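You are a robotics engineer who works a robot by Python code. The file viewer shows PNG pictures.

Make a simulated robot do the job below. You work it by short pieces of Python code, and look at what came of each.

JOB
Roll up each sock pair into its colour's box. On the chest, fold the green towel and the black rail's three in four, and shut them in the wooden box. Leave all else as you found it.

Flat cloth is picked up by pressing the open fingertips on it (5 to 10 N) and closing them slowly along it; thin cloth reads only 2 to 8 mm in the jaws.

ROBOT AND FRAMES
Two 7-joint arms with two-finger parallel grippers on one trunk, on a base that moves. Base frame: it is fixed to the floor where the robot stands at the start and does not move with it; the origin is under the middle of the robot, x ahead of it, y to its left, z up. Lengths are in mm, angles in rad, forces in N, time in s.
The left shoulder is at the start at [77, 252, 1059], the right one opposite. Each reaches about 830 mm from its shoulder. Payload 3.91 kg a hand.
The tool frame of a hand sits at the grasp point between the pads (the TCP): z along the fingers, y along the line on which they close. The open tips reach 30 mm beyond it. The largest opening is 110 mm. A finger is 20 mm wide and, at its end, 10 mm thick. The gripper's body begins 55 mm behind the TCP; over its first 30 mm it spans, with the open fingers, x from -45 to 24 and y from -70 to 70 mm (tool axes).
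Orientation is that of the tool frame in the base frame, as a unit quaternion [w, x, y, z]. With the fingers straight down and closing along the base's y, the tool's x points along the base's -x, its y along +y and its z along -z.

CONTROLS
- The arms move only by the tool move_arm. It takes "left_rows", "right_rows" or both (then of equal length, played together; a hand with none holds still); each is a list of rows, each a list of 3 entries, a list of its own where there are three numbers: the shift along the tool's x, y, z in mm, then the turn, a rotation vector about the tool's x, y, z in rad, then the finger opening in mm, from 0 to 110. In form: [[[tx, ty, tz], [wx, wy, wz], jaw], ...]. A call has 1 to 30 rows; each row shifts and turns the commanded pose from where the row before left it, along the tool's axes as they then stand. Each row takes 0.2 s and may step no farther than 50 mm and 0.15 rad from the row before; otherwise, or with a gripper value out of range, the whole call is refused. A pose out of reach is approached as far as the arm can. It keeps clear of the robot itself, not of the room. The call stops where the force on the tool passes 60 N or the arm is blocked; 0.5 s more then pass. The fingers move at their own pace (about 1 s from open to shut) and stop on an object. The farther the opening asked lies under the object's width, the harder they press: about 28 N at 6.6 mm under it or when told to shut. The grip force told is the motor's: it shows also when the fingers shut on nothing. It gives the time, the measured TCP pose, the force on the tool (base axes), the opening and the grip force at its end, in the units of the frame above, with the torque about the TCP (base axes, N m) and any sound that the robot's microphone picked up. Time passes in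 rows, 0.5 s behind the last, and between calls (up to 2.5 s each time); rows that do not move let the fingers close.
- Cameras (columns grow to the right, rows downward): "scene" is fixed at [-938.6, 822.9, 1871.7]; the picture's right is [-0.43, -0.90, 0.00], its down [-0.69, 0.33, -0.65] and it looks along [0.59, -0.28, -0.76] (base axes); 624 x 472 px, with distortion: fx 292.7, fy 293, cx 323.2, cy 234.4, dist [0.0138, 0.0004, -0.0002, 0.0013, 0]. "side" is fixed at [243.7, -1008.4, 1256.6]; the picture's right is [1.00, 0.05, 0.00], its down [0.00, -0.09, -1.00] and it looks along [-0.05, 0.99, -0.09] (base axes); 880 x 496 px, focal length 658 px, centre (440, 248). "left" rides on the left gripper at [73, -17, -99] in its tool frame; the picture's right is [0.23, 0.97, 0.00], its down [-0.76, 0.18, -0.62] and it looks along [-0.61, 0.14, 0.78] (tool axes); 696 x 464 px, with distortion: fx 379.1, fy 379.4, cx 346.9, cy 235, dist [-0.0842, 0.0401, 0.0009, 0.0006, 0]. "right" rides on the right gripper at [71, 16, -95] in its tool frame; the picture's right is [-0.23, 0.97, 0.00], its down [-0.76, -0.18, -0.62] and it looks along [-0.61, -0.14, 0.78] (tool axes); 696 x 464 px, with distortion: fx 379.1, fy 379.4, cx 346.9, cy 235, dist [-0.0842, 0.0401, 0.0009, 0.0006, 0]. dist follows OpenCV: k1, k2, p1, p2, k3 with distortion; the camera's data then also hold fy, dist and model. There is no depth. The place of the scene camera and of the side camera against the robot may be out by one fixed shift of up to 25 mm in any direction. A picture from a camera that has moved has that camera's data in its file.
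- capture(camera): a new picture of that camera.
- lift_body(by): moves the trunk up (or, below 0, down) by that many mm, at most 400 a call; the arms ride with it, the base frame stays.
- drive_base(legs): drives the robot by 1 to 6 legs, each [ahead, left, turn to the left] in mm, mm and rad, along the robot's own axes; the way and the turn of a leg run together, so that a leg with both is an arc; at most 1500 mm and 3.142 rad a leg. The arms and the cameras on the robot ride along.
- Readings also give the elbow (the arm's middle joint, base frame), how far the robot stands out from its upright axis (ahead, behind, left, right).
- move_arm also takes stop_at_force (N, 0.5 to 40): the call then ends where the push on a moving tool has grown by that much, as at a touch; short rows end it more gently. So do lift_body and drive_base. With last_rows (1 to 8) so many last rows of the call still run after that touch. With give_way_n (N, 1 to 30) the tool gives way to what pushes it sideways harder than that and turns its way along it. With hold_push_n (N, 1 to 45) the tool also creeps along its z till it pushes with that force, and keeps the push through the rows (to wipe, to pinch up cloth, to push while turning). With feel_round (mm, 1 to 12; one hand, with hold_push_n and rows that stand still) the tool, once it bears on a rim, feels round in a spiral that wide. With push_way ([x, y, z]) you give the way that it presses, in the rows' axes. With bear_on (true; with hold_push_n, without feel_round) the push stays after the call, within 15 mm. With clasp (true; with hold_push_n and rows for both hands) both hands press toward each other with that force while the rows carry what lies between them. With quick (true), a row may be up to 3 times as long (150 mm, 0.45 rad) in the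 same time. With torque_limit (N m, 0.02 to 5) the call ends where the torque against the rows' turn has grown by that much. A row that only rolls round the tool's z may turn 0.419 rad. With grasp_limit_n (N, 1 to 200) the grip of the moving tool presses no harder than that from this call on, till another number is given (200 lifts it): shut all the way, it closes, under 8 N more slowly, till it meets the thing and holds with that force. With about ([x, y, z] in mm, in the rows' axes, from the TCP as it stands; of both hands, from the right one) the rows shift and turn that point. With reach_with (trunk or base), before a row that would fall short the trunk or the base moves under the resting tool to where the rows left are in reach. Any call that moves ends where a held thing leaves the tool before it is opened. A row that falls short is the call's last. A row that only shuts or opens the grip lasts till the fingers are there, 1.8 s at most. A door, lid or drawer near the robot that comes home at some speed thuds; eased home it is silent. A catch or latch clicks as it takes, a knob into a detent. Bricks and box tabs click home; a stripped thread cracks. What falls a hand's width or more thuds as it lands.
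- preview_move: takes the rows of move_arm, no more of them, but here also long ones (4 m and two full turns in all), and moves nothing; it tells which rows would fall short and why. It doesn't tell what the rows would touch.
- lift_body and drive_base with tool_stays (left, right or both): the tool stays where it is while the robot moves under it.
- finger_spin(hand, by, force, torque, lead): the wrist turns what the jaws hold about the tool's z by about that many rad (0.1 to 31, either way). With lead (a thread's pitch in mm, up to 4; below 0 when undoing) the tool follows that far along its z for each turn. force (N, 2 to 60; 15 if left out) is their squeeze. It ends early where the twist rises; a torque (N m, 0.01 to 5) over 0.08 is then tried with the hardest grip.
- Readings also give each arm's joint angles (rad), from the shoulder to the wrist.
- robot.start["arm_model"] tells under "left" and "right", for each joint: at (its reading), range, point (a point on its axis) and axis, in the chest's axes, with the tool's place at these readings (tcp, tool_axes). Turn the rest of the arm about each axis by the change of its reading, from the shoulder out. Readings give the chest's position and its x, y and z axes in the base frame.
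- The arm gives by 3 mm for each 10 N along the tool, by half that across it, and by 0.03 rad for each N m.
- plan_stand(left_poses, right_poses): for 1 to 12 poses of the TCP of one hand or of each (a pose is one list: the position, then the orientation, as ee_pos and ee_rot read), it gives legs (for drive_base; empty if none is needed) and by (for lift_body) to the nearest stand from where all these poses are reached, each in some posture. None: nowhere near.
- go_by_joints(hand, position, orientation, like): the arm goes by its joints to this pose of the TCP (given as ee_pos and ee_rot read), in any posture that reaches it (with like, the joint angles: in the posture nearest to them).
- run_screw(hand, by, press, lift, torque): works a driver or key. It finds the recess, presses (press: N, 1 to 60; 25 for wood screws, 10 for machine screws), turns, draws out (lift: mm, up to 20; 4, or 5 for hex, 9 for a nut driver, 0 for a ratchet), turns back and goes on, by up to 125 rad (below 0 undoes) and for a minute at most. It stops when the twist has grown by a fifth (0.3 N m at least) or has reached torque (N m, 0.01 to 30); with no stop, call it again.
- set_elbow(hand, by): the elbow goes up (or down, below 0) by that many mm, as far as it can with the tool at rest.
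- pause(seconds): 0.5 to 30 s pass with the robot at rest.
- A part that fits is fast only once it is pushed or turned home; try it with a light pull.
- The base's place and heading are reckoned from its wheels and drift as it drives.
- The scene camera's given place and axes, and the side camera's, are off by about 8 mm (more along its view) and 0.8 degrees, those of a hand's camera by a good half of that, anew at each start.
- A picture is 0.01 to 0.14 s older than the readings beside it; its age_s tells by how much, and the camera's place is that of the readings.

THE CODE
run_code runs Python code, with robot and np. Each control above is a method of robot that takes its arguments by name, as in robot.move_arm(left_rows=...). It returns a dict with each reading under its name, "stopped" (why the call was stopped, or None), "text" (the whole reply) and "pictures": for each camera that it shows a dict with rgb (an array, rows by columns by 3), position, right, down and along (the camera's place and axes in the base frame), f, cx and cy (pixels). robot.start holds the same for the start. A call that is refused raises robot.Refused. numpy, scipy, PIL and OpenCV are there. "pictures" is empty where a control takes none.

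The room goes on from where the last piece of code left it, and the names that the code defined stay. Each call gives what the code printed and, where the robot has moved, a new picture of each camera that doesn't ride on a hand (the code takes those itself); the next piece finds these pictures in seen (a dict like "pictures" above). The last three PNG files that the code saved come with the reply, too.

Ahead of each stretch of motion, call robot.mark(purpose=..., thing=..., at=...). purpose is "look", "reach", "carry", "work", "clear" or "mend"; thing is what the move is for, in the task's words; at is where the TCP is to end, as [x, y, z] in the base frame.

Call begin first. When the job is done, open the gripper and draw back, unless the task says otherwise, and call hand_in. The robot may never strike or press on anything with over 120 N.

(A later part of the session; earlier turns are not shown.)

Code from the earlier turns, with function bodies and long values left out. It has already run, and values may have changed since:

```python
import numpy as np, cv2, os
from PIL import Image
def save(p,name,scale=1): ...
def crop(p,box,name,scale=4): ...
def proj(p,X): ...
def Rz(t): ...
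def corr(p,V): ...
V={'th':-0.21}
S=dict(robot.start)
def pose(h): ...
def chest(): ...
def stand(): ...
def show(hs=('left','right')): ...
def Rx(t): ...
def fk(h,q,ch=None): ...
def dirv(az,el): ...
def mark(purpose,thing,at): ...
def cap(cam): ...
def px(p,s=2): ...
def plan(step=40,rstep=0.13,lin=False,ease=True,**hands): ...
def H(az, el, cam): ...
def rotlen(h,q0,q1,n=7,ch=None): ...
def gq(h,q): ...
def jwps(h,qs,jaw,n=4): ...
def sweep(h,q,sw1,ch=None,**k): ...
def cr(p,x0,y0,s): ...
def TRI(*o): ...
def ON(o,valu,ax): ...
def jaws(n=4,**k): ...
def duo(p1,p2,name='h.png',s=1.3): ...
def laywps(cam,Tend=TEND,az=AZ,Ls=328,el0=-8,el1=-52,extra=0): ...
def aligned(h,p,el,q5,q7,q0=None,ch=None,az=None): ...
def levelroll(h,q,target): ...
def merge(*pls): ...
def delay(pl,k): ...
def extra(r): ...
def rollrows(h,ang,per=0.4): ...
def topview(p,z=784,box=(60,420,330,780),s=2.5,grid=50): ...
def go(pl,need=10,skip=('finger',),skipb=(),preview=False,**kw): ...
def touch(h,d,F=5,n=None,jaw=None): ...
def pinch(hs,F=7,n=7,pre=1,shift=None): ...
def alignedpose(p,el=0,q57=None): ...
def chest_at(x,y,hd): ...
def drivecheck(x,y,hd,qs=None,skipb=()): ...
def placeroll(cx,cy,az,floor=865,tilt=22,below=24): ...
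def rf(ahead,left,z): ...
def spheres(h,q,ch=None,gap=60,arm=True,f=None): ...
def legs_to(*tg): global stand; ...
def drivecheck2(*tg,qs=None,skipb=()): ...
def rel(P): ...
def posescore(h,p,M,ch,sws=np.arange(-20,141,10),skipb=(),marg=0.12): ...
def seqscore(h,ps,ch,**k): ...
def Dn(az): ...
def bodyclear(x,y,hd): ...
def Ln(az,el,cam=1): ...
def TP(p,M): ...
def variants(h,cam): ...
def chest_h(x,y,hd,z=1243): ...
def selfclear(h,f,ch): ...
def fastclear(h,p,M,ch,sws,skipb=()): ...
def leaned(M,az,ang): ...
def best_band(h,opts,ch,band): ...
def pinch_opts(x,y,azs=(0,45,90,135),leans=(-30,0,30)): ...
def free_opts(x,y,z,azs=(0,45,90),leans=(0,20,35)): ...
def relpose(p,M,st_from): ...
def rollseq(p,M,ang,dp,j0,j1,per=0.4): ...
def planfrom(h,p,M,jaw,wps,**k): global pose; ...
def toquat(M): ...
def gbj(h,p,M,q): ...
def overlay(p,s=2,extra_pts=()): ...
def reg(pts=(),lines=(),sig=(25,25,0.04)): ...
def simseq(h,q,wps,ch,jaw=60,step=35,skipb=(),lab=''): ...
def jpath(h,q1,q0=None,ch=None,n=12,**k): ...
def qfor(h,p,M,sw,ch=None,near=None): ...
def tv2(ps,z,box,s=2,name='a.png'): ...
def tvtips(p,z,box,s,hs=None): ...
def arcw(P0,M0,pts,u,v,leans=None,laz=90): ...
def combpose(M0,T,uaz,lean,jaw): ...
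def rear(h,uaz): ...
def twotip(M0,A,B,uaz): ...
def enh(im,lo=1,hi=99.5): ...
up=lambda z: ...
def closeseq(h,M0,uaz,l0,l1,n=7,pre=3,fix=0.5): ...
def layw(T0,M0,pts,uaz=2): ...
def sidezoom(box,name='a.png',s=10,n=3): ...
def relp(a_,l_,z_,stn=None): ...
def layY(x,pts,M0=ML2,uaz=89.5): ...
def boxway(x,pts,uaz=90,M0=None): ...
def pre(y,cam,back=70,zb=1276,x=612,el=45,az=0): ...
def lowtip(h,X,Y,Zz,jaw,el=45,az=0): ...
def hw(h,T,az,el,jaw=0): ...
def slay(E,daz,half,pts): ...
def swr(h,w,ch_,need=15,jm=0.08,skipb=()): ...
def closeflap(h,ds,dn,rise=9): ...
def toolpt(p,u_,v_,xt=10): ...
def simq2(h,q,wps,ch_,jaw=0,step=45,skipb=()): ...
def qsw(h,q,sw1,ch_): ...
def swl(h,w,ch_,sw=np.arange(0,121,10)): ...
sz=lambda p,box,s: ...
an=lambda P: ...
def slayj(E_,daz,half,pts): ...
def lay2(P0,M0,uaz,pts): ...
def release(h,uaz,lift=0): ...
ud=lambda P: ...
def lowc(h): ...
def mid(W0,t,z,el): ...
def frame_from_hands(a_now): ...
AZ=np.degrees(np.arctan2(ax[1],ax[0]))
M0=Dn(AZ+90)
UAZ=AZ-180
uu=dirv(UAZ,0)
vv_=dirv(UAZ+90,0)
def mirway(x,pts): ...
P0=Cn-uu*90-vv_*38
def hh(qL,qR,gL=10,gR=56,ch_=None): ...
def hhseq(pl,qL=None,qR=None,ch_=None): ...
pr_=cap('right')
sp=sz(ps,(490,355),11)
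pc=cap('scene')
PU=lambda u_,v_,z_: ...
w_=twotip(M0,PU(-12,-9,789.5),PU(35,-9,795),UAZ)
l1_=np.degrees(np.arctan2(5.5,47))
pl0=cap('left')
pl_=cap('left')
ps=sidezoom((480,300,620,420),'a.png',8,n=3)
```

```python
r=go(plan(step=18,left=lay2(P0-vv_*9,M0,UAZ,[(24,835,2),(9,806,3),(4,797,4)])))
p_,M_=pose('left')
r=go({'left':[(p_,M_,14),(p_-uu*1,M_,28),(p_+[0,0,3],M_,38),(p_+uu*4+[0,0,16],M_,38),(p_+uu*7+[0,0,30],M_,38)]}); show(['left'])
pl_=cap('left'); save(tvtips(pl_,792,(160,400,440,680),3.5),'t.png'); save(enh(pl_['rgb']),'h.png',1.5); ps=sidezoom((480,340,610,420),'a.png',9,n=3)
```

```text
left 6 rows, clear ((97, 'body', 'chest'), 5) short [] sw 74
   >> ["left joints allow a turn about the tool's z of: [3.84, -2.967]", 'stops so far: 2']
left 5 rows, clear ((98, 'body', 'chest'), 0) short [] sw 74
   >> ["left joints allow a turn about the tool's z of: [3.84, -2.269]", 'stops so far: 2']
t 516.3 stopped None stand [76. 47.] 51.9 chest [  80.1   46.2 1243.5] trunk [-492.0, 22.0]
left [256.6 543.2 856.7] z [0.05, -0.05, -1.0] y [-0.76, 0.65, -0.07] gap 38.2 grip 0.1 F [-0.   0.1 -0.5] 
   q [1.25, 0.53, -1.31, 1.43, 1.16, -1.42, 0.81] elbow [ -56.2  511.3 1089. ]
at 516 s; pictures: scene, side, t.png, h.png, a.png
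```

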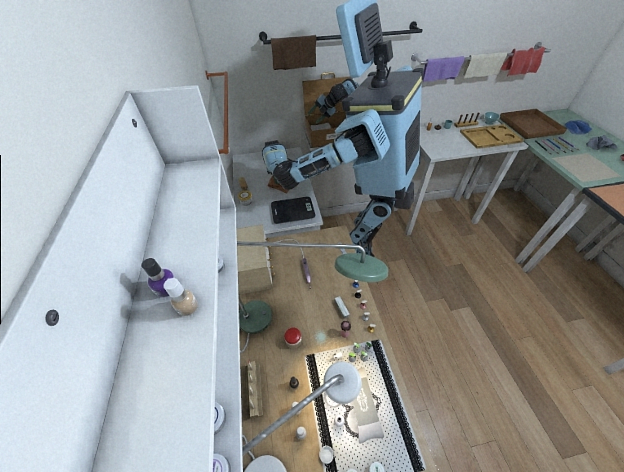

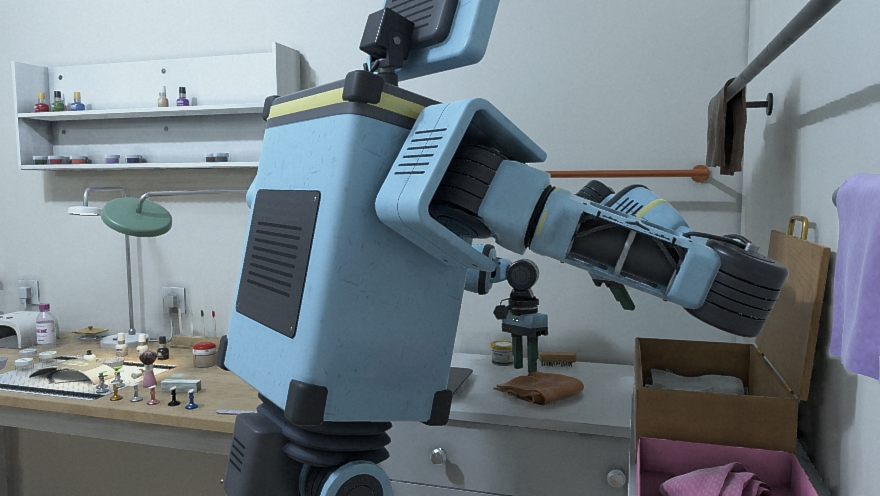

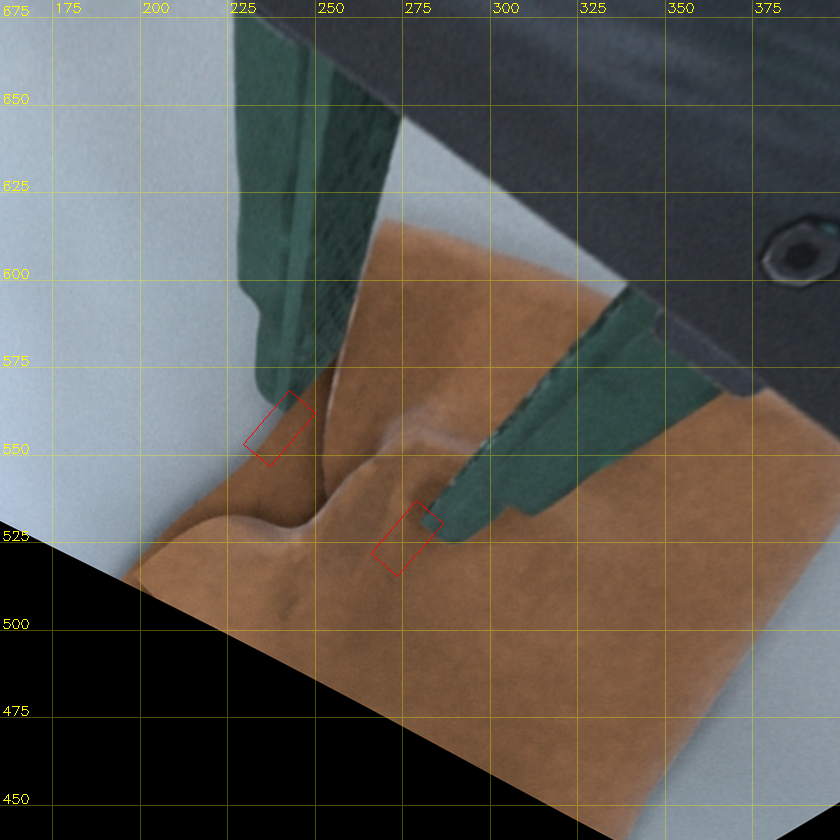

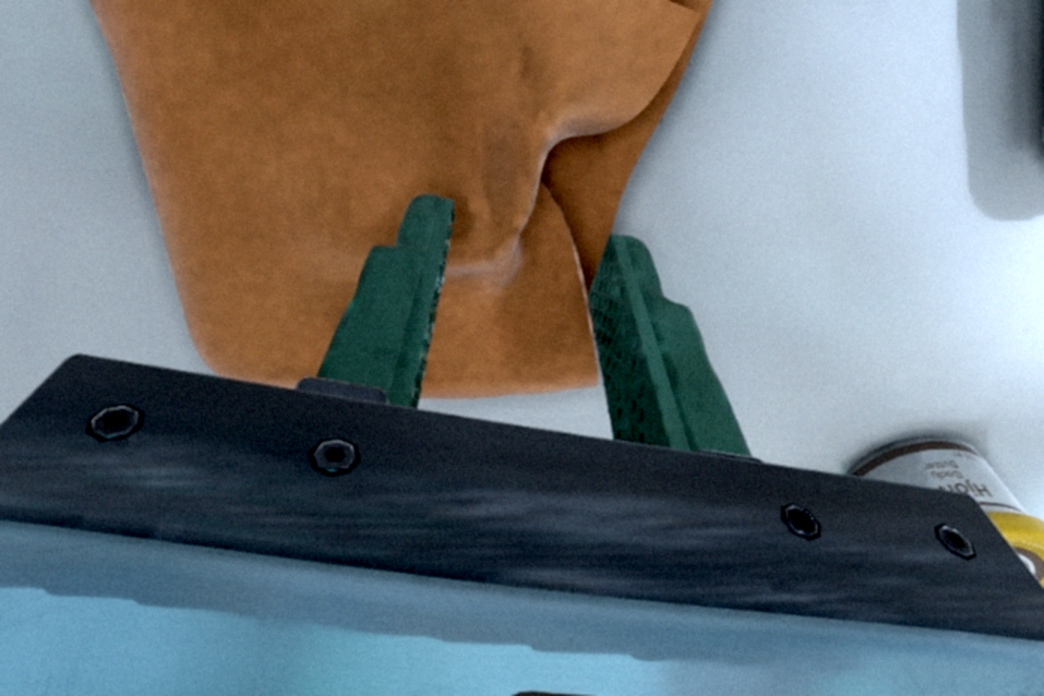

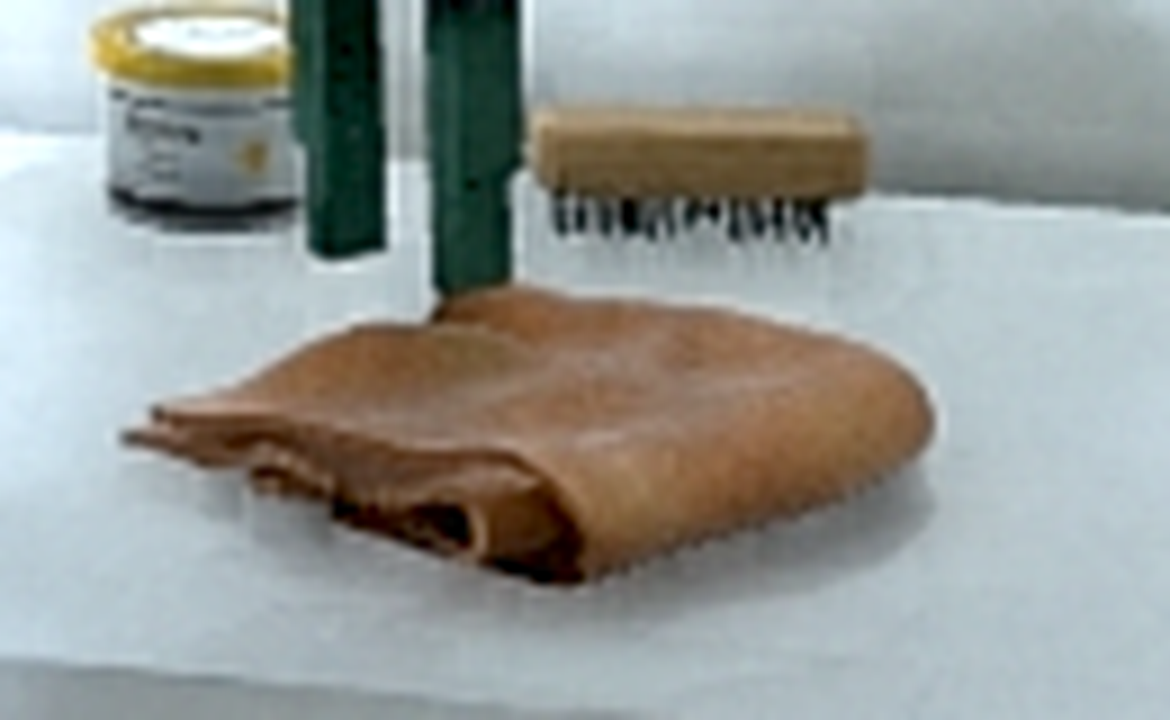

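```python
M1=Dn(AZ-90); UZ=UAZ+180
w_=twotip(M1,PU(139,-3,784.5),PU(78,-3,797),UZ)
ch=chest(); hd=np.degrees(stand()[2])
wH=[(PU(55,-5,880),Dn(AZ),48),(w_[0]+[0,0,50],w_[1],w_[2])]
q=simseq('left',S['left_joint angles'],wH,ch,38,lab='hover'); qg=simseq('left',q,[(w_[0],w_[1],w_[2])],ch,52,lab='down')
for a_,l_0,zt in ((450,20,1215),(470,40,1200),(470,0,1230)):
    print(a_,l_0,zt)
    TL=relp(a_,l_0,zt); wU=[(w_[0]+[-8,7,60],M1,0),(w_[0]+[0,-15,170],leaned(Dn(75),hd,10),0),hw('left',TL,hd,-45)]
    qL=simseq('left',qg,wU,ch,0,lab='up')
    TR=relp(a_-45,l_0,zt-160)
    wR=[(relp(440,-120,1060),H(hd+6,-20,1),56),(relp(440,-60,1050),H(hd+3,12,1),54),hw('right',TR,hd,45,50)]
    qR=simseq('right',S['right_joint angles'],wR,ch,56,lab='pre'); print(hh(qL,qR))
    qR=simseq('right',qR,[hw('right',relp(a_+5,l_0,zt-95),hd,45,50)],ch,50,lab='grip'); print(hh(qL,qR),fk('right',qR)['E'])
    E_=np.array([335,432,0.]); dd=dirv(hd,0)
    P=[(10,1110,5),(10,1060,-25),(-10,1000,-42),(40,965,-48),(110,900,-50),(160,862,-50),(110,855,-53),(60,825,-54),(32,802,-52)]
    qR=simseq('right',qR,[hw('right',E_+dd*a2+[0,0,z2],hd,e2) for a2,z2,e2 in P],ch,0,lab='slay')
```

```text
hover left 26 clear ((123, 'body', 'jar'), 0) self 58 short [] jm 0.51 minq4 1.2 sw [74, 82, 90] [1.5, 0.2, -1.7, 1.2, 1.3, -1.5, -2.1]
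    down left 2 clear ((82, 'body', 'chest'), 1) self 52 short [] jm 0.51 minq4 1.07 sw [90, 90, 90] [1.4, 0.1, -1.7, 1.1, 1.2, -1.4, -2.1]
450 20 1215
    up left 17 clear ((105, 'body', 'chest'), 0) self 61 short [] jm 0.07 minq4 1.17 sw [89, 83, 84] [1.9, 0.3, -1.3, 2.1, 1.0, -1.9, 0.0]
    pre right 14 clear ((-39, 'upper', 'wbF'), 11) self 46 short [] jm 0.08 minq4 1.58 sw [70, 63, 61] [0.9, 0.2, -1.7, 1.6, -1.6, -1.7, 0.1]
(134, 'finger', 'finger')
    grip right 4 clear ((-22, 'upper', 'wbF'), 1) self 47 short [] jm 0.29 minq4 1.6 sw [62, 64, 65] [1.1, 0.2, -1.6, 1.7, -1.5, -1.6, 0.1]
(57, 'finger', 'finger') [ 464.8   84.3 1016.5]
    slay right 24 clear ((-18, 'upper', 'wbF'), 1) self 14 short [] jm 0.13 minq4 1.1 sw [63, 31, 28] [0.7, -0.0, -1.0, 1.5, -0.2, -1.4, -0.5]
470 40 1200
    up left 17 clear ((105, 'body', 'chest'), 0) self 61 short [] jm 0.12 minq4 1.17 sw [89, 83, 83] [1.9, 0.3, -1.3, 2.1, 1.0, -1.9, -0.0]
    pre right 14 clear ((-37, 'upper', 'wbF'), 10) self 35 short [] jm 0.08 minq4 1.42 sw [70, 63, 61] [0.9, 0.1, -1.7, 1.4, -1.6, -1.7, 0.2]
(134, 'finger', 'finger')
    grip right 4 clear ((-7, 'upper', 'wbF'), 1) self 36 short [] jm 0.3 minq4 1.44 sw [62, 64, 65] [1.1, 0.1, -1.6, 1.5, -1.5, -1.6, 0.2]
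(57, 'finger', 'finger') [ 445.6  101.1 1016.4]
    slay right 24 clear ((-16, 'upper', 'wbF'), 3) self 14 short [] jm 0.13 minq4 1.1 sw [63, 30, 28] [0.7, -0.0, -1.0, 1.5, -0.2, -1.4, -0.5]
470 0 1230
    up left 17 clear ((105, 'body', 'chest'), 0) self 61 short [] jm 0.1 minq4 1.17 sw [89, 83, 84] [1.9, 0.2, -1.3, 1.9, 1.0, -1.9, -0.0]
    pre right 14 clear ((-36, 'upper', 'wbF'), 11) self 55 short [] jm 0.08 minq4 1.64 sw [70, 63, 64] [1.0, 0.2, -1.7, 1.6, -1.6, -1.7, 0.1]
(134, 'finger', 'finger')
    grip right 4 clear ((-29, 'upper', 'wbF'), 0) self 57 short [] jm 0.33 minq4 1.65 sw [65, 66, 67] [1.1, 0.2, -1.6, 1.7, -1.5, -1.6, 0.1]
(57, 'finger', 'finger') [ 484.1   78.2 1028. ]
    slay right 24 clear ((-17, 'upper', 'wbF'), 2) self 15 short [] jm 0.13 minq4 1.1 sw [65, 31, 28] [0.7, -0.0, -1.0, 1.5, -0.1, -1.4, -0.5]
at 516 s; pictures: none, as the robot has not moved
```

```python
print(' '*16+''.join('%3d '%t for t in range(0,121,10)))
for a_,l_0,zt in ((480,40,1260),(480,40,1300),(500,80,1280)):
    print(a_,l_0,zt)
    for el in (-45,-25): print('  L el',el,'     ',swl('left',hw('left',relp(a_,l_0,zt),hd,el),ch))
    for el in (45,30):
        print('  R pre',el,'     ',swl('right',hw('right',relp(a_-35,l_0,zt-155),hd,el,50),ch))
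        print('  R grip',el,'    ',swl('right',hw('right',relp(a_+5,l_0,zt-95),hd,el,50),ch))
for a2,z2,e2 in P: print('  ',a2,z2,e2,' ',swl('right',hw('right',E_+dd*a2+[0,0,z2],hd,e2),ch))
```

```text
0  10  20  30  40  50  60  70  80  90 100 110 120 
480 40 1260
  L el -45         .   .   .   .   .   .   .   .  99  99  99  99  99 
  L el -25         .   .   .   .   .   .   .   .   .  99  99  99  99 
  R pre 45        99s 99s 76  45  18  -4 -12   0  24   .   .   .   . 
  R grip 45       99s 99s 70  38   9  -9  -4  18  48  80   .   .   . 
  R pre 30        99s 99s 73  39  10 -12 -13   9  39   .   .   .   . 
  R grip 30       99s 99s 70  35   4 -11   1  31  66  99   .   .   . 
480 40 1300
  L el -45         .   .   .   .   .   .   .   .  99  99  99  99  99 
  L el -25         .   .   .   .   .   .   .   .   .  99  99  99  99 
  R pre 45        99s 99s 73  40  11 -11 -12   9  38   .   .   .   . 
  R grip 45       99s 99s 68s 34   5  -8   4  33  66  99  99   .   . 
  R pre 30        99s 99s 72  37   7 -13  -6  21  56   .   .   .   . 
  R grip 30       99s 99s 70s 34   4  -5  14  47  85  99   .   .   . 
500 80 1280
  L el -45         .   .   .   .   .   .   .   .  99  99  99  99  99 
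  L el -25         .   .   .   .   .   .   .   .  99  99  99  99  99 
  R pre 45        99s 99s 92s 64s 40  22  16  26  45  71   .   .   . 
  R grip 45       99s 99s 86s 57s 33  21  24  41  66  96  99   .   . 
  R pre 30        99s 99s 91s 60  33  15  14  30  57  89   .   .   . 
  R grip 30       99s 99s 87s 55s 29  18  27  51  82  99  99   .   . 
   10 1110 5    99s 99s 72  35   2 -11   7  42  81   .   .   .   . 
   10 1060 -25    99s 99s 74s 35   8   7  33  71  99  90  73  76  92 
   -10 1000 -42    99s 99s 70s 33   6   6  32  70  99  91  73  74  89 
   40 965 -48    99s 98s 60s 27   6   9  34  68  99  97  77  71  82 
   110 900 -50    90s 87s 57s 32  16  15  30  55  83  90  90  90  90 
   160 862 -50    93s 82s 64s 47s 37  35  43  57  63  71  80  90  98 
   110 855 -53    88s 88s 60s 36  20  15  24  43  64  73  84  88  88 
   60 825 -54    78s 78s 65s 36  12   0   5  24  50  67  77  78  78 
   32 802 -52    51s 51s 51s 40  13  -5  -6  11  36  51  51  51  51
at 516 s; pictures: none, as the robot has not moved
```

```python
HO=(500,80,1295)
TL=relp(*HO); wU=[(w_[0]+[-8,7,60],M1,0),(w_[0]+[-15,-5,190],leaned(Dn(78),hd,12),0),hw('left',TL,hd,-45)]
qL=simseq('left',qg,wU,ch,0,lab='up')
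wR=[(relp(455,-110,1110),H(hd+6,-20,1),56),(relp(462,-20,1125),H(hd+3,12,1),54),hw('right',relp(HO[0]-35,HO[1],HO[2]-155),hd,45,50)]
qR=simseq('right',S['right_joint angles'],wR,ch,56,lab='pre'); print(hh(qL,qR))
mark('mend','folded orange towel',w_[0])
r=go(plan(step=30,rstep=0.15,left=wH)); show(['left'])
pl_=cap('left'); save(tvtips(pl_,797,(190,430,400,640),3.5),'t.png'); save(enh(pl_['rgb']),'h.png',1.5)
```

```text
up left 17 clear ((106, 'body', 'chest'), 0) self 61 short [] jm 0.16 minq4 1.17 sw [89, 83, 82] [2.0, 0.4, -1.2, 1.9, 1.1, -1.8, -0.3]
    pre right 14 clear ((17, 'upper', 'wbF'), 10) self 32 short [] jm 0.09 minq4 1.5 sw [70, 67, 72] [1.2, -0.0, -1.7, 1.5, -1.4, -1.7, 0.1]
(126, 'finger', 'finger')
left 22 rows, clear ((124, 'body', 'jar'), 0) short [] sw 90
   >> ["left joints allow a turn about the tool's z of: [0.873, -5.76]", 'stops so far: 2']
t 521.1 stopped None stand [76. 47.] 51.9 chest [  79.9   46.5 1243.1] trunk [-492.0, 22.0]
left [340.7 480.  869.5] z [-0.16, 0.13, -0.98] y [0.75, -0.63, -0.2] gap 51.1 grip 0.0 F [-0.2  0.3 -0.2] 
   q [1.5, 0.15, -1.7, 1.2, 1.26, -1.49, -2.07] elbow [  74.1  481.  1140. ]
at 521 s; pictures: scene, side, t.png, h.png
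```

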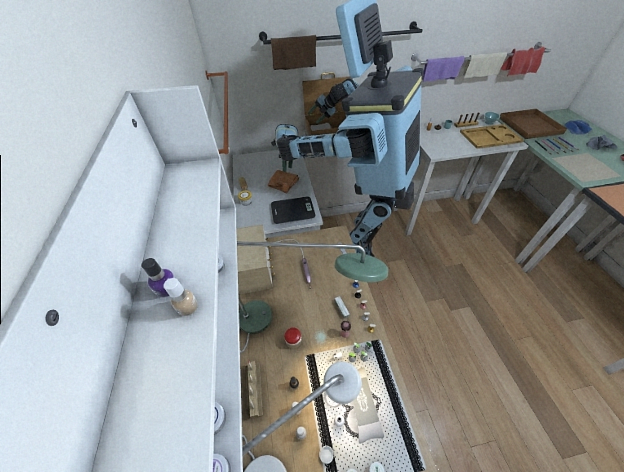

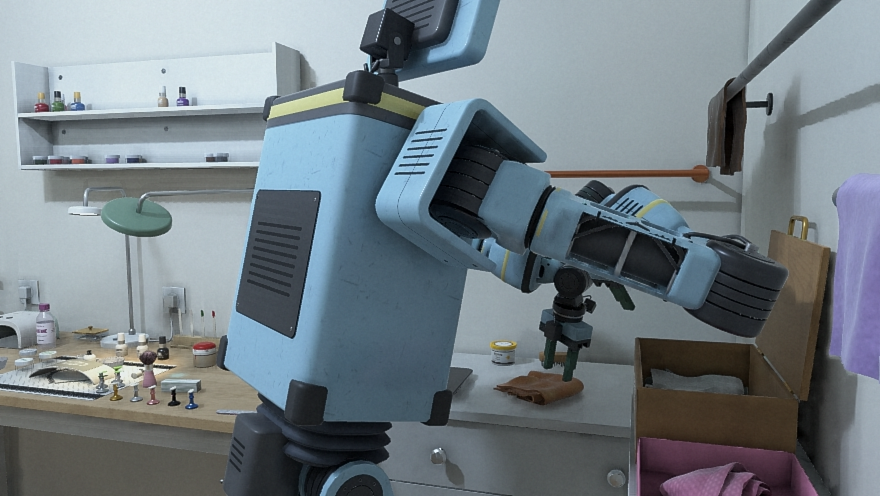

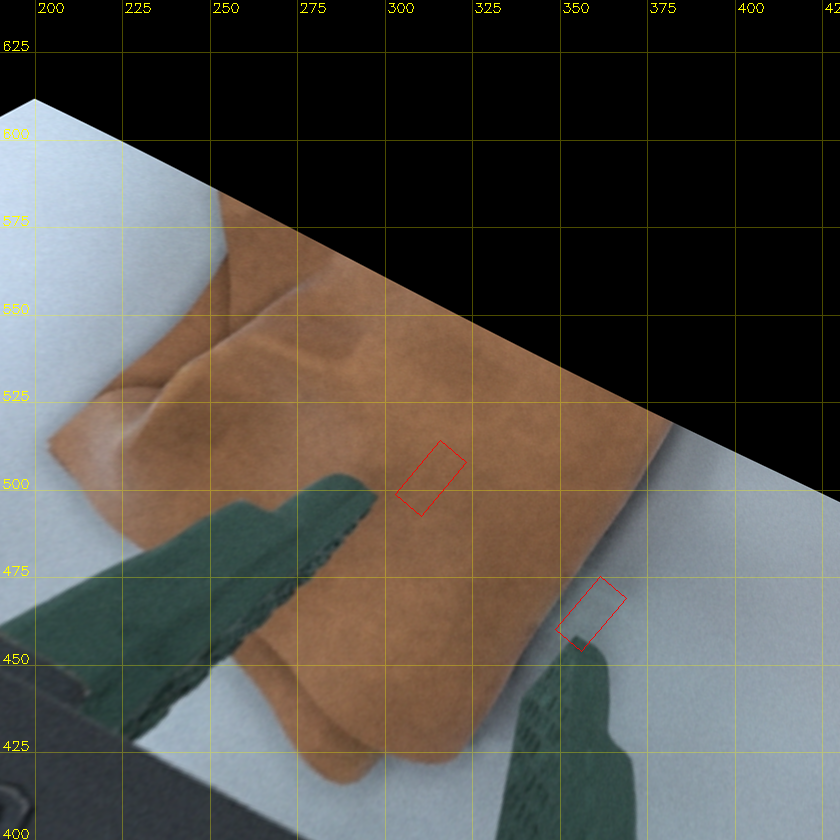

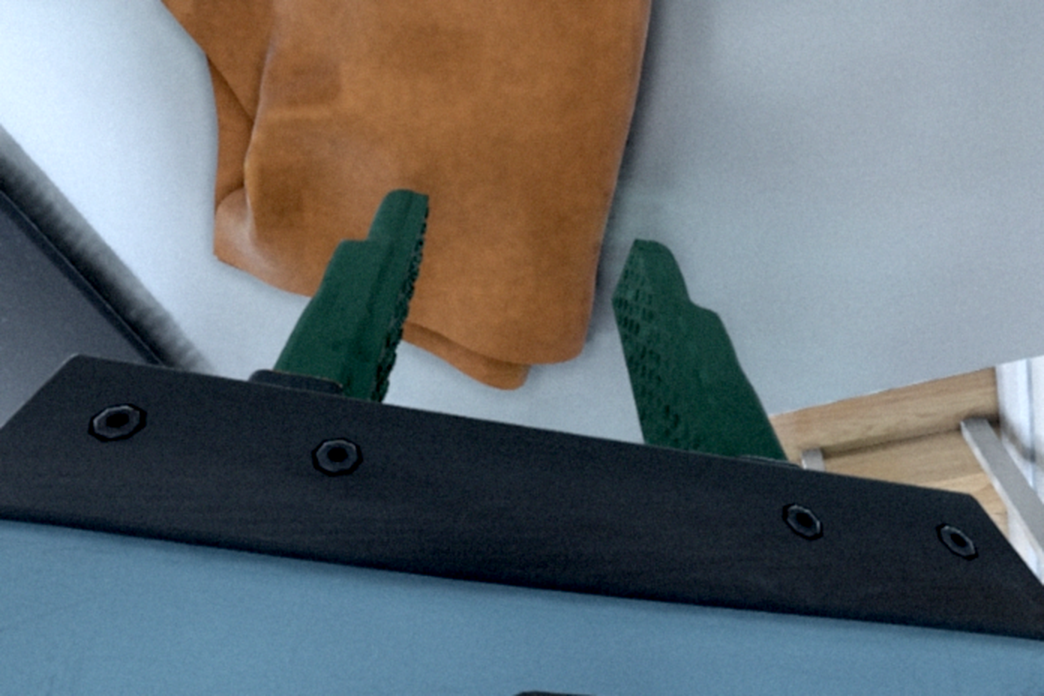

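```python
w_=twotip(M1,PU(142,-2,784.5),PU(72,-2,796.5),UZ); l2_=np.degrees(np.arctan2(12,70))
r=go(plan(step=18,left=[(w_[0]+[0,0,2.5],w_[1],w_[2])]))
r=go({'left':closeseq('left',M1,UZ,l2_,3,pre=3)},hold_push_n=7); show(['left'])
if S['left_finger_gap']>9:
    p_,M_=pose('left')
    wU=[(p_+[-8,7,60],M1,0),(p_+[-15,-5,190],leaned(Dn(78),hd,12),0),hw('left',TL,hd,-45)]
    pl=merge(plan(step=32,left=wU),delay(plan(step=32,right=wR),8)); print(hhseq(pl))
    if hhseq(pl)[0][0]>30: r=go(pl,need=12)
    show()
pl_=cap('left'); pr_=cap('right'); duo(pl_,pr_); ps=sidezoom((470,110,700,340),'a.png',4,n=1)
```

```text
left 4 rows, clear ((86, 'body', 'chest'), 3) short [] sw 89
   >> ["left joints allow a turn about the tool's z of: [0.873, -5.76]", 'stops so far: 2']
left 10 rows, clear ((87, 'body', 'chest'), 0) short [] sw 88
   >> ["left joints allow a turn about the tool's z of: [0.873, -5.76]", 'stops so far: 2']
t 524.7 stopped None stand [76. 47.] 51.9 chest [  79.6   46.  1243.4] trunk [-492.0, 22.0]
left [337.3 483.8 825.9] z [-0.04, 0.04, -1.0] y [0.76, -0.65, -0.06] gap 9.8 grip 29.0 F [-0.   1.6  6.5] 
   q [1.42, 0.21, -1.68, 1.18, 1.26, -1.31, -2.14] elbow [  52.8  483.9 1116. ]
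((109, 'body', 'body'), 13)
left 22 rows, clear ((116, 'body', 'chest'), 0) short [] sw 83
right 22 rows, clear ((17, 'upper', 'wbF'), 18) short [] sw 72
   >> ["left joints allow a turn about the tool's z of: [2.793, -3.316]", "right joints allow a turn about the tool's z of: [2.793, -3.142]", 'stops so far: 2']
   off left [ 1.5  2.7 -3.3] 0.009
t 529.6 stopped None stand [76. 47.] 51.9 chest [  80.    46.2 1243.5] trunk [-492.0, 22.0]
left [ 310.3  475.7 1312.9] z [0.43, 0.55, -0.71] y [0.43, 0.56, 0.7] gap 9.0 grip 27.7 F [-0.1 -0.  -0.6] 
   q [2.12, 0.46, -1.28, 1.89, 1.2, -1.76, -0.22] elbow [ -20.9  522.2 1347. ]
right [ 287.3  446.1 1118.9] z [0.43, 0.55, 0.71] y [0.44, 0.56, -0.7] gap 49.9 grip 0.1 F [0.2 0.3 1. ] 
   q [1.19, -0.01, -1.72, 1.49, -1.38, -1.7, 0.09] elbow [ 431.   141.8 1049.1]
at 530 s; pictures: scene, side, h.png, a.png
```

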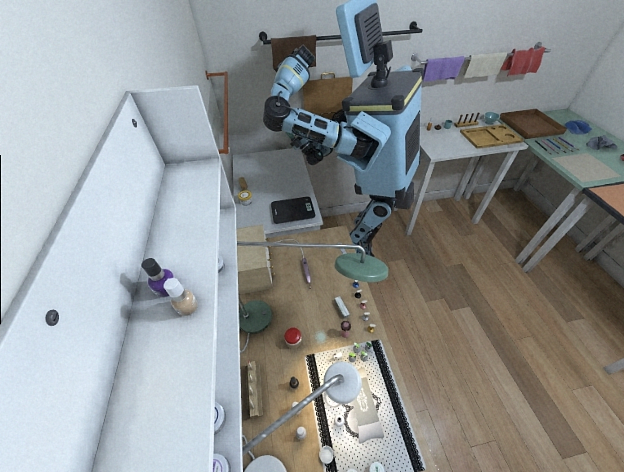

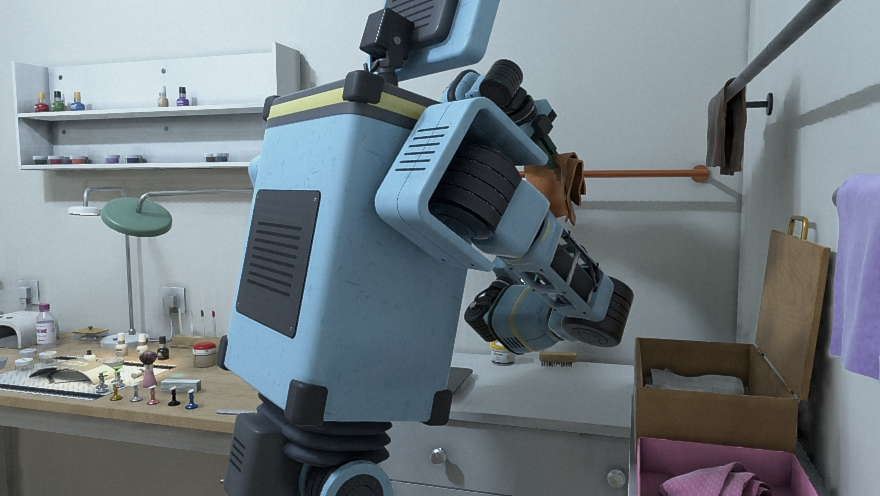

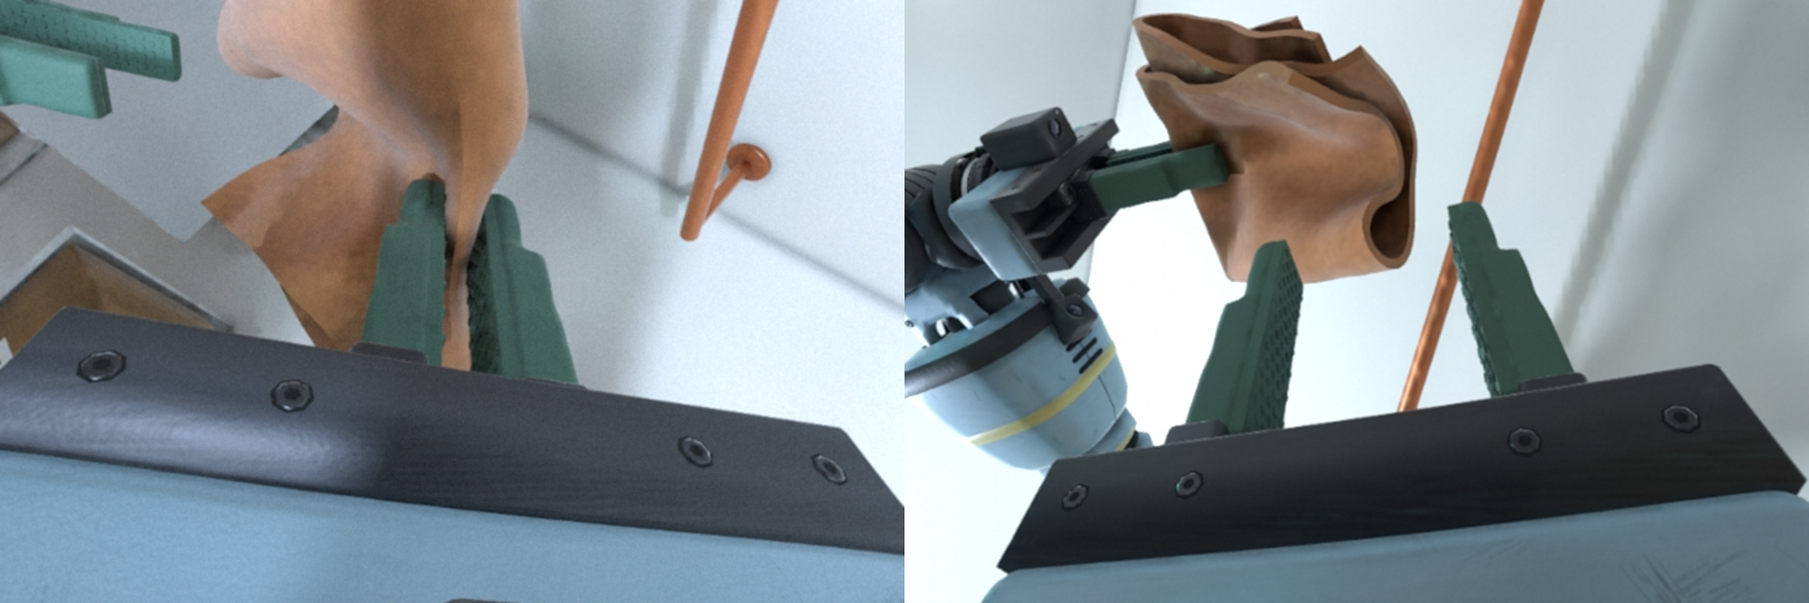

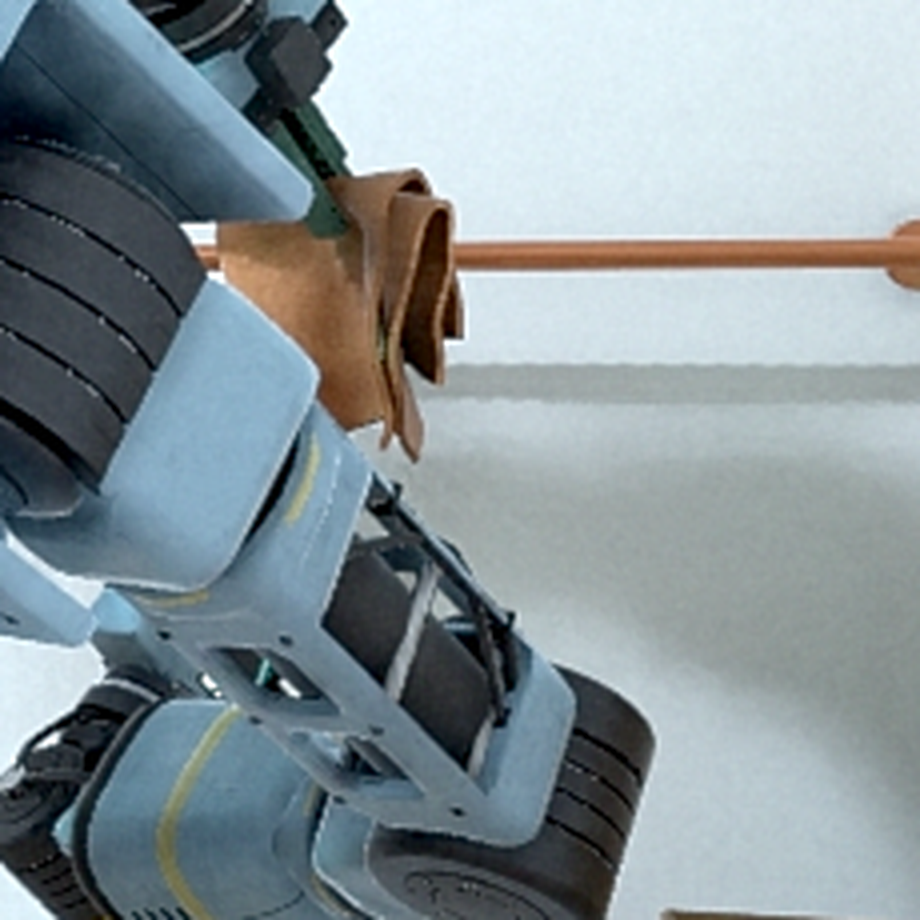

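```python
save(pr_,'a.png',2); save(pl_,'b.png',1.5); ps=sidezoom((470,110,700,350),'c.png',4); print(pose('left'),pose('right'))
```

```text
(array([ 310.3,  475.7, 1312.9]), array([[-0.8,  0.4,  0.4],
       [ 0.6,  0.6,  0.6],
       [-0. ,  0.7, -0.7]])) (array([ 287.3,  446.1, 1118.9]), array([[ 0.8,  0.4,  0.4],
       [-0.6,  0.6,  0.6],
       [ 0. , -0.7,  0.7]]))
at 530 s; pictures: a.png, b.png, c.png
```

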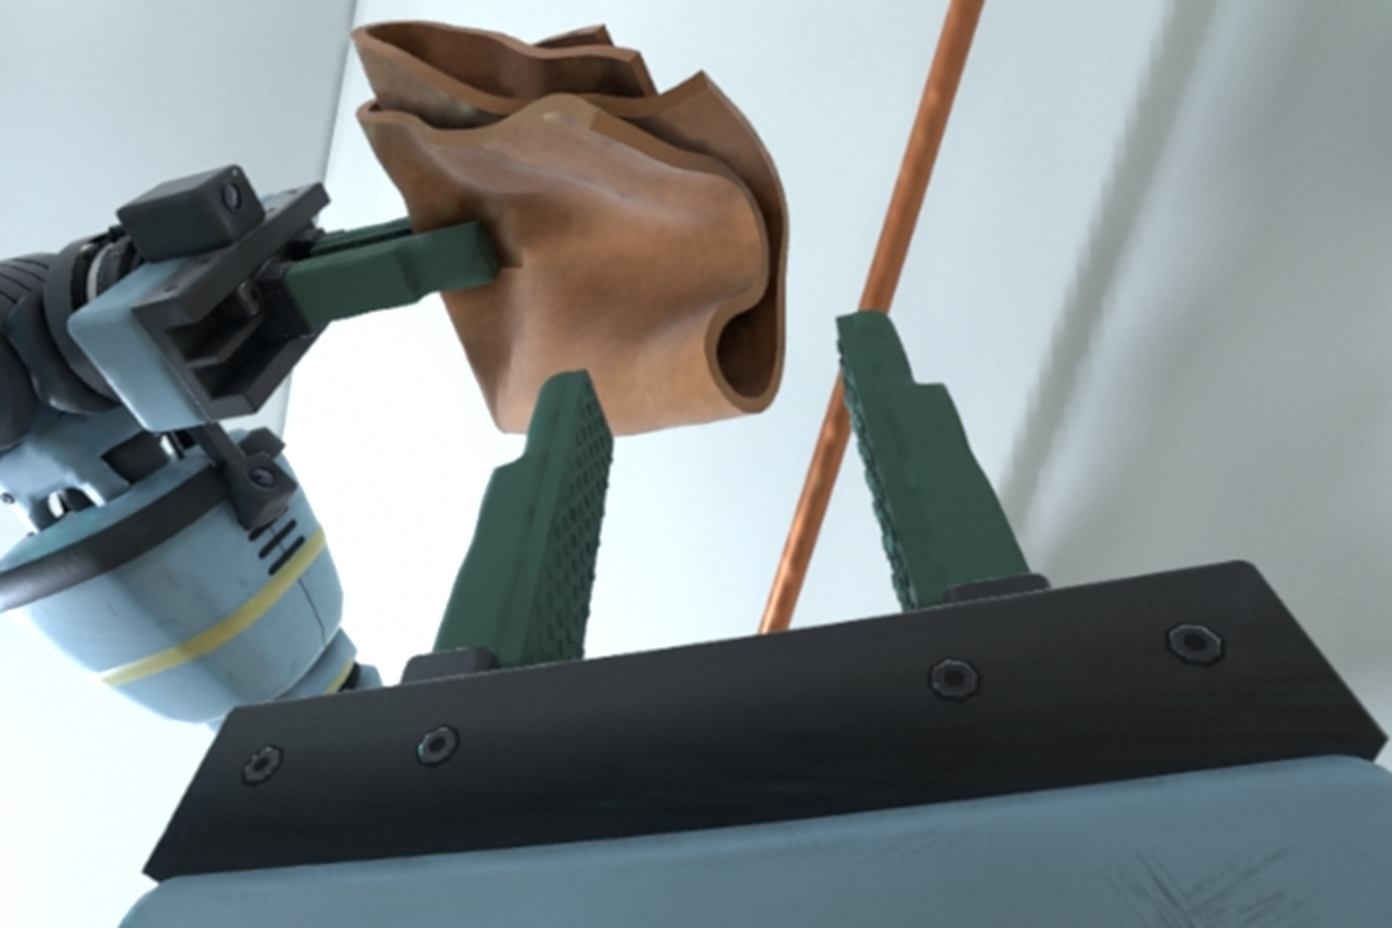

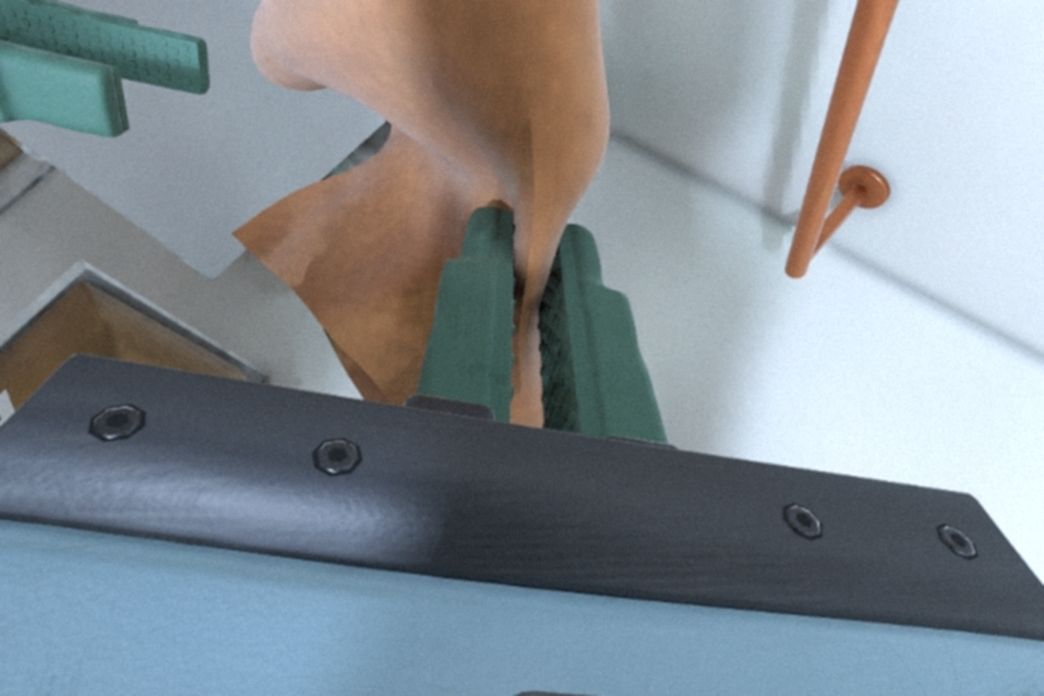

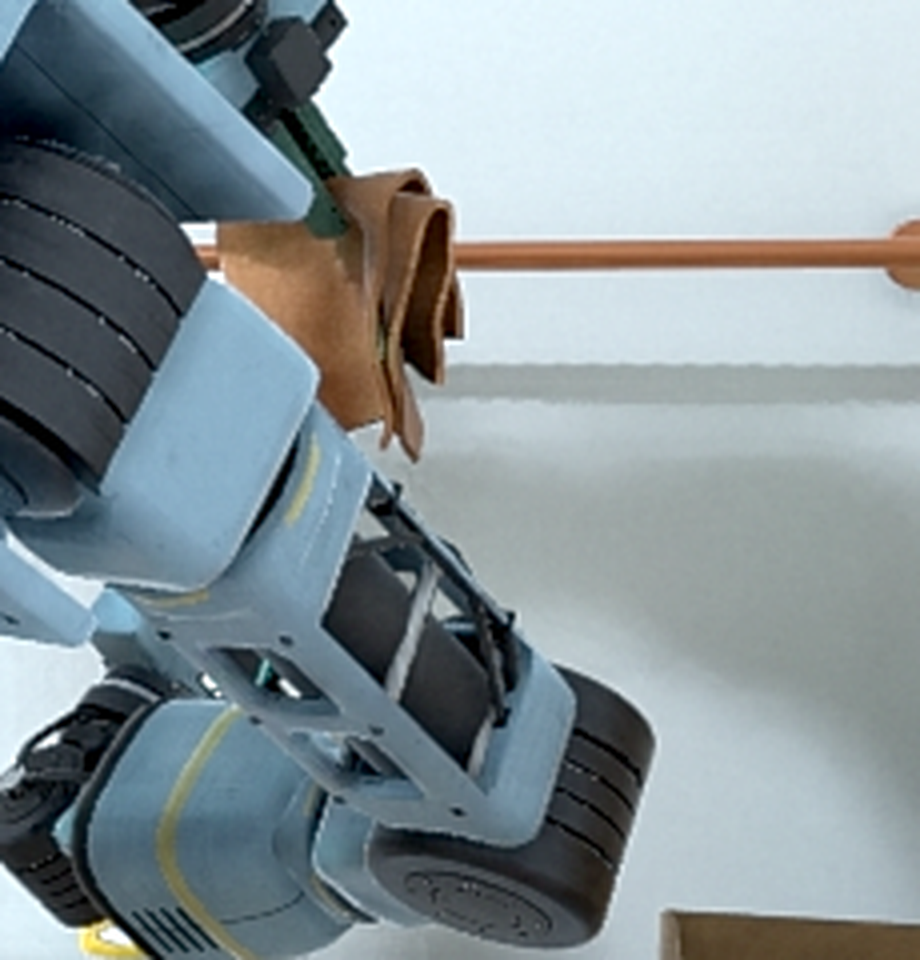

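```python
r_=px(pr_,2); l_=px(pl_,1.5); s_=sz(ps,(470,110),4)
x_,y_,t_=stand()
def rel(P): return Rz(-t_)@(np.array(P)-[x_,y_,0])
for nm,o in dict(A=(r_(597,108),s_(385,448)),A_l=(r_(597,108),l_(233,235)),B=(r_(705,72),s_(415,460)),C=(r_(640,52),s_(441,382)),D=(r_(603,27),s_(462,337)),loop=(r_(765,405),l_(262,70))).items():
    P,e=TRI(*o); print(nm,np.round(rel(P)),np.round(e,1))
print('Ltip',rel(pose('left')[0]+30*pose('left')[1][:,2]),'Rtip',rel(pose('right')[0]+30*pose('right')[1][:,2]),'Rlow',rel(lowc('right')))
for z in (1165,1175,1185,1195):
    print(z,[np.round(rel(ON(r_(*u),z,2)))[:2].tolist() for u in [(600,112),(660,150),(720,175),(758,230),(760,280),(718,330),(720,385),(755,410),(780,370),(786,230),(755,140),(705,74)]])
crop(pr_,(250,0,420,230),'a.png',5)
```

```text
A [ 477.   29. 1171.] [1.1 1.1]
A_l [ 478.   27. 1172.] [1.1 1.1]
B [ 501.   30. 1164.] [1.4 1.4]
C [ 517.   29. 1204.] [1. 1.]
D [ 525.   23. 1227.] [0.5 0.5]
loop [ 491.   93. 1156.] [11.4 11.4]
Ltip [ 502.8   80.5 1291.5] Rtip [ 465.4   80.3 1140.2] Rlow [ 483.1   80.3 1122.7]
1165 [[474.0, 28.0], [486.0, 40.0], [501.0, 51.0], [509.0, 68.0], [506.0, 80.0], [489.0, 85.0], [485.0, 99.0], [495.0, 113.0], [507.0, 108.0], [518.0, 72.0], [514.0, 48.0], [503.0, 30.0]]
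1175 [[481.0, 30.0], [494.0, 43.0], [510.0, 55.0], [518.0, 73.0], [515.0, 87.0], [497.0, 92.0], [493.0, 107.0], [503.0, 122.0], [516.0, 116.0], [529.0, 78.0], [523.0, 52.0], [512.0, 32.0]]
1185 [[488.0, 33.0], [501.0, 46.0], [518.0, 59.0], [528.0, 79.0], [525.0, 93.0], [505.0, 99.0], [501.0, 115.0], [512.0, 131.0], [525.0, 125.0], [539.0, 84.0], [533.0, 56.0], [521.0, 35.0]]
1195 [[495.0, 35.0], [509.0, 50.0], [527.0, 63.0], [537.0, 84.0], [534.0, 99.0], [513.0, 106.0], [509.0, 123.0], [520.0, 140.0], [535.0, 133.0], [549.0, 90.0], [543.0, 59.0], [530.0, 37.0]]
at 530 s; pictures: a.png
```

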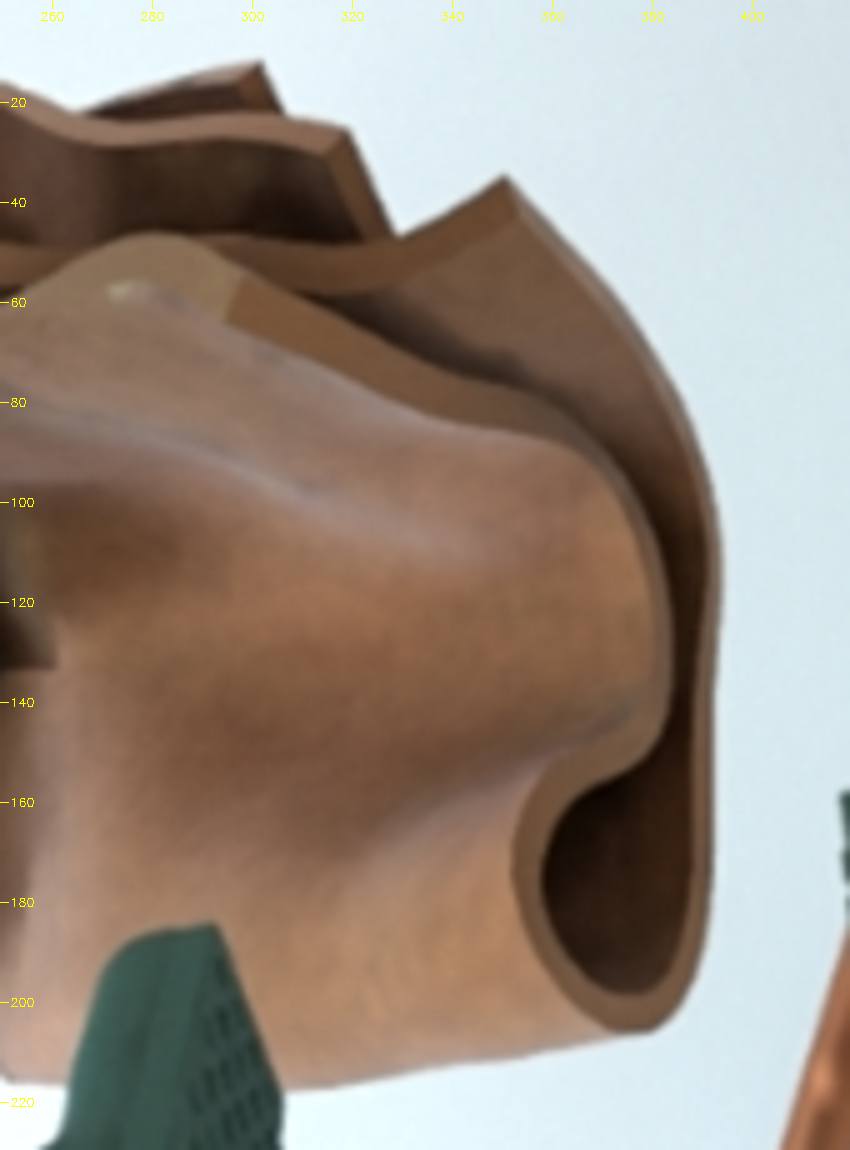

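```python
pts=[(600,112),(660,150),(720,175),(758,230),(760,280),(718,330),(720,385),(755,410),(780,370),(786,230),(755,140),(705,74)]
def epi(p,s,org=(0,0),im=None,zs=(1160,1170,1180,1190,1200,1210,1220)):
    im=cv2.resize(p['rgb'],None,fx=s,fy=s,interpolation=cv2.INTER_CUBIC) if im is None else im
    c=corr(p,V)
    for z,col in zip(zs,[(255,0,0),(255,160,0),(255,255,0),(0,255,0),(0,255,255),(0,0,255),(255,0,255)]):
        U=np.array([(proj(c,ON(r_(*u),z,2))[0]-org+.5)*s-.5 for u in pts])
        cv2.polylines(im,[np.int32(U)],False,col,1)
    return im
Image.fromarray(epi(pl_,3)[:900,:1400]).save('a.png')
im=np.array(Image.open('c.png')); im=cv2.resize(im,None,fx=2,fy=2,interpolation=cv2.INTER_CUBIC)
Image.fromarray(epi(ps,8,np.array([470,110]),im)[250:1100,300:1200]).save('b.png')
```

```text
at 530 s; pictures: a.png, b.png
```

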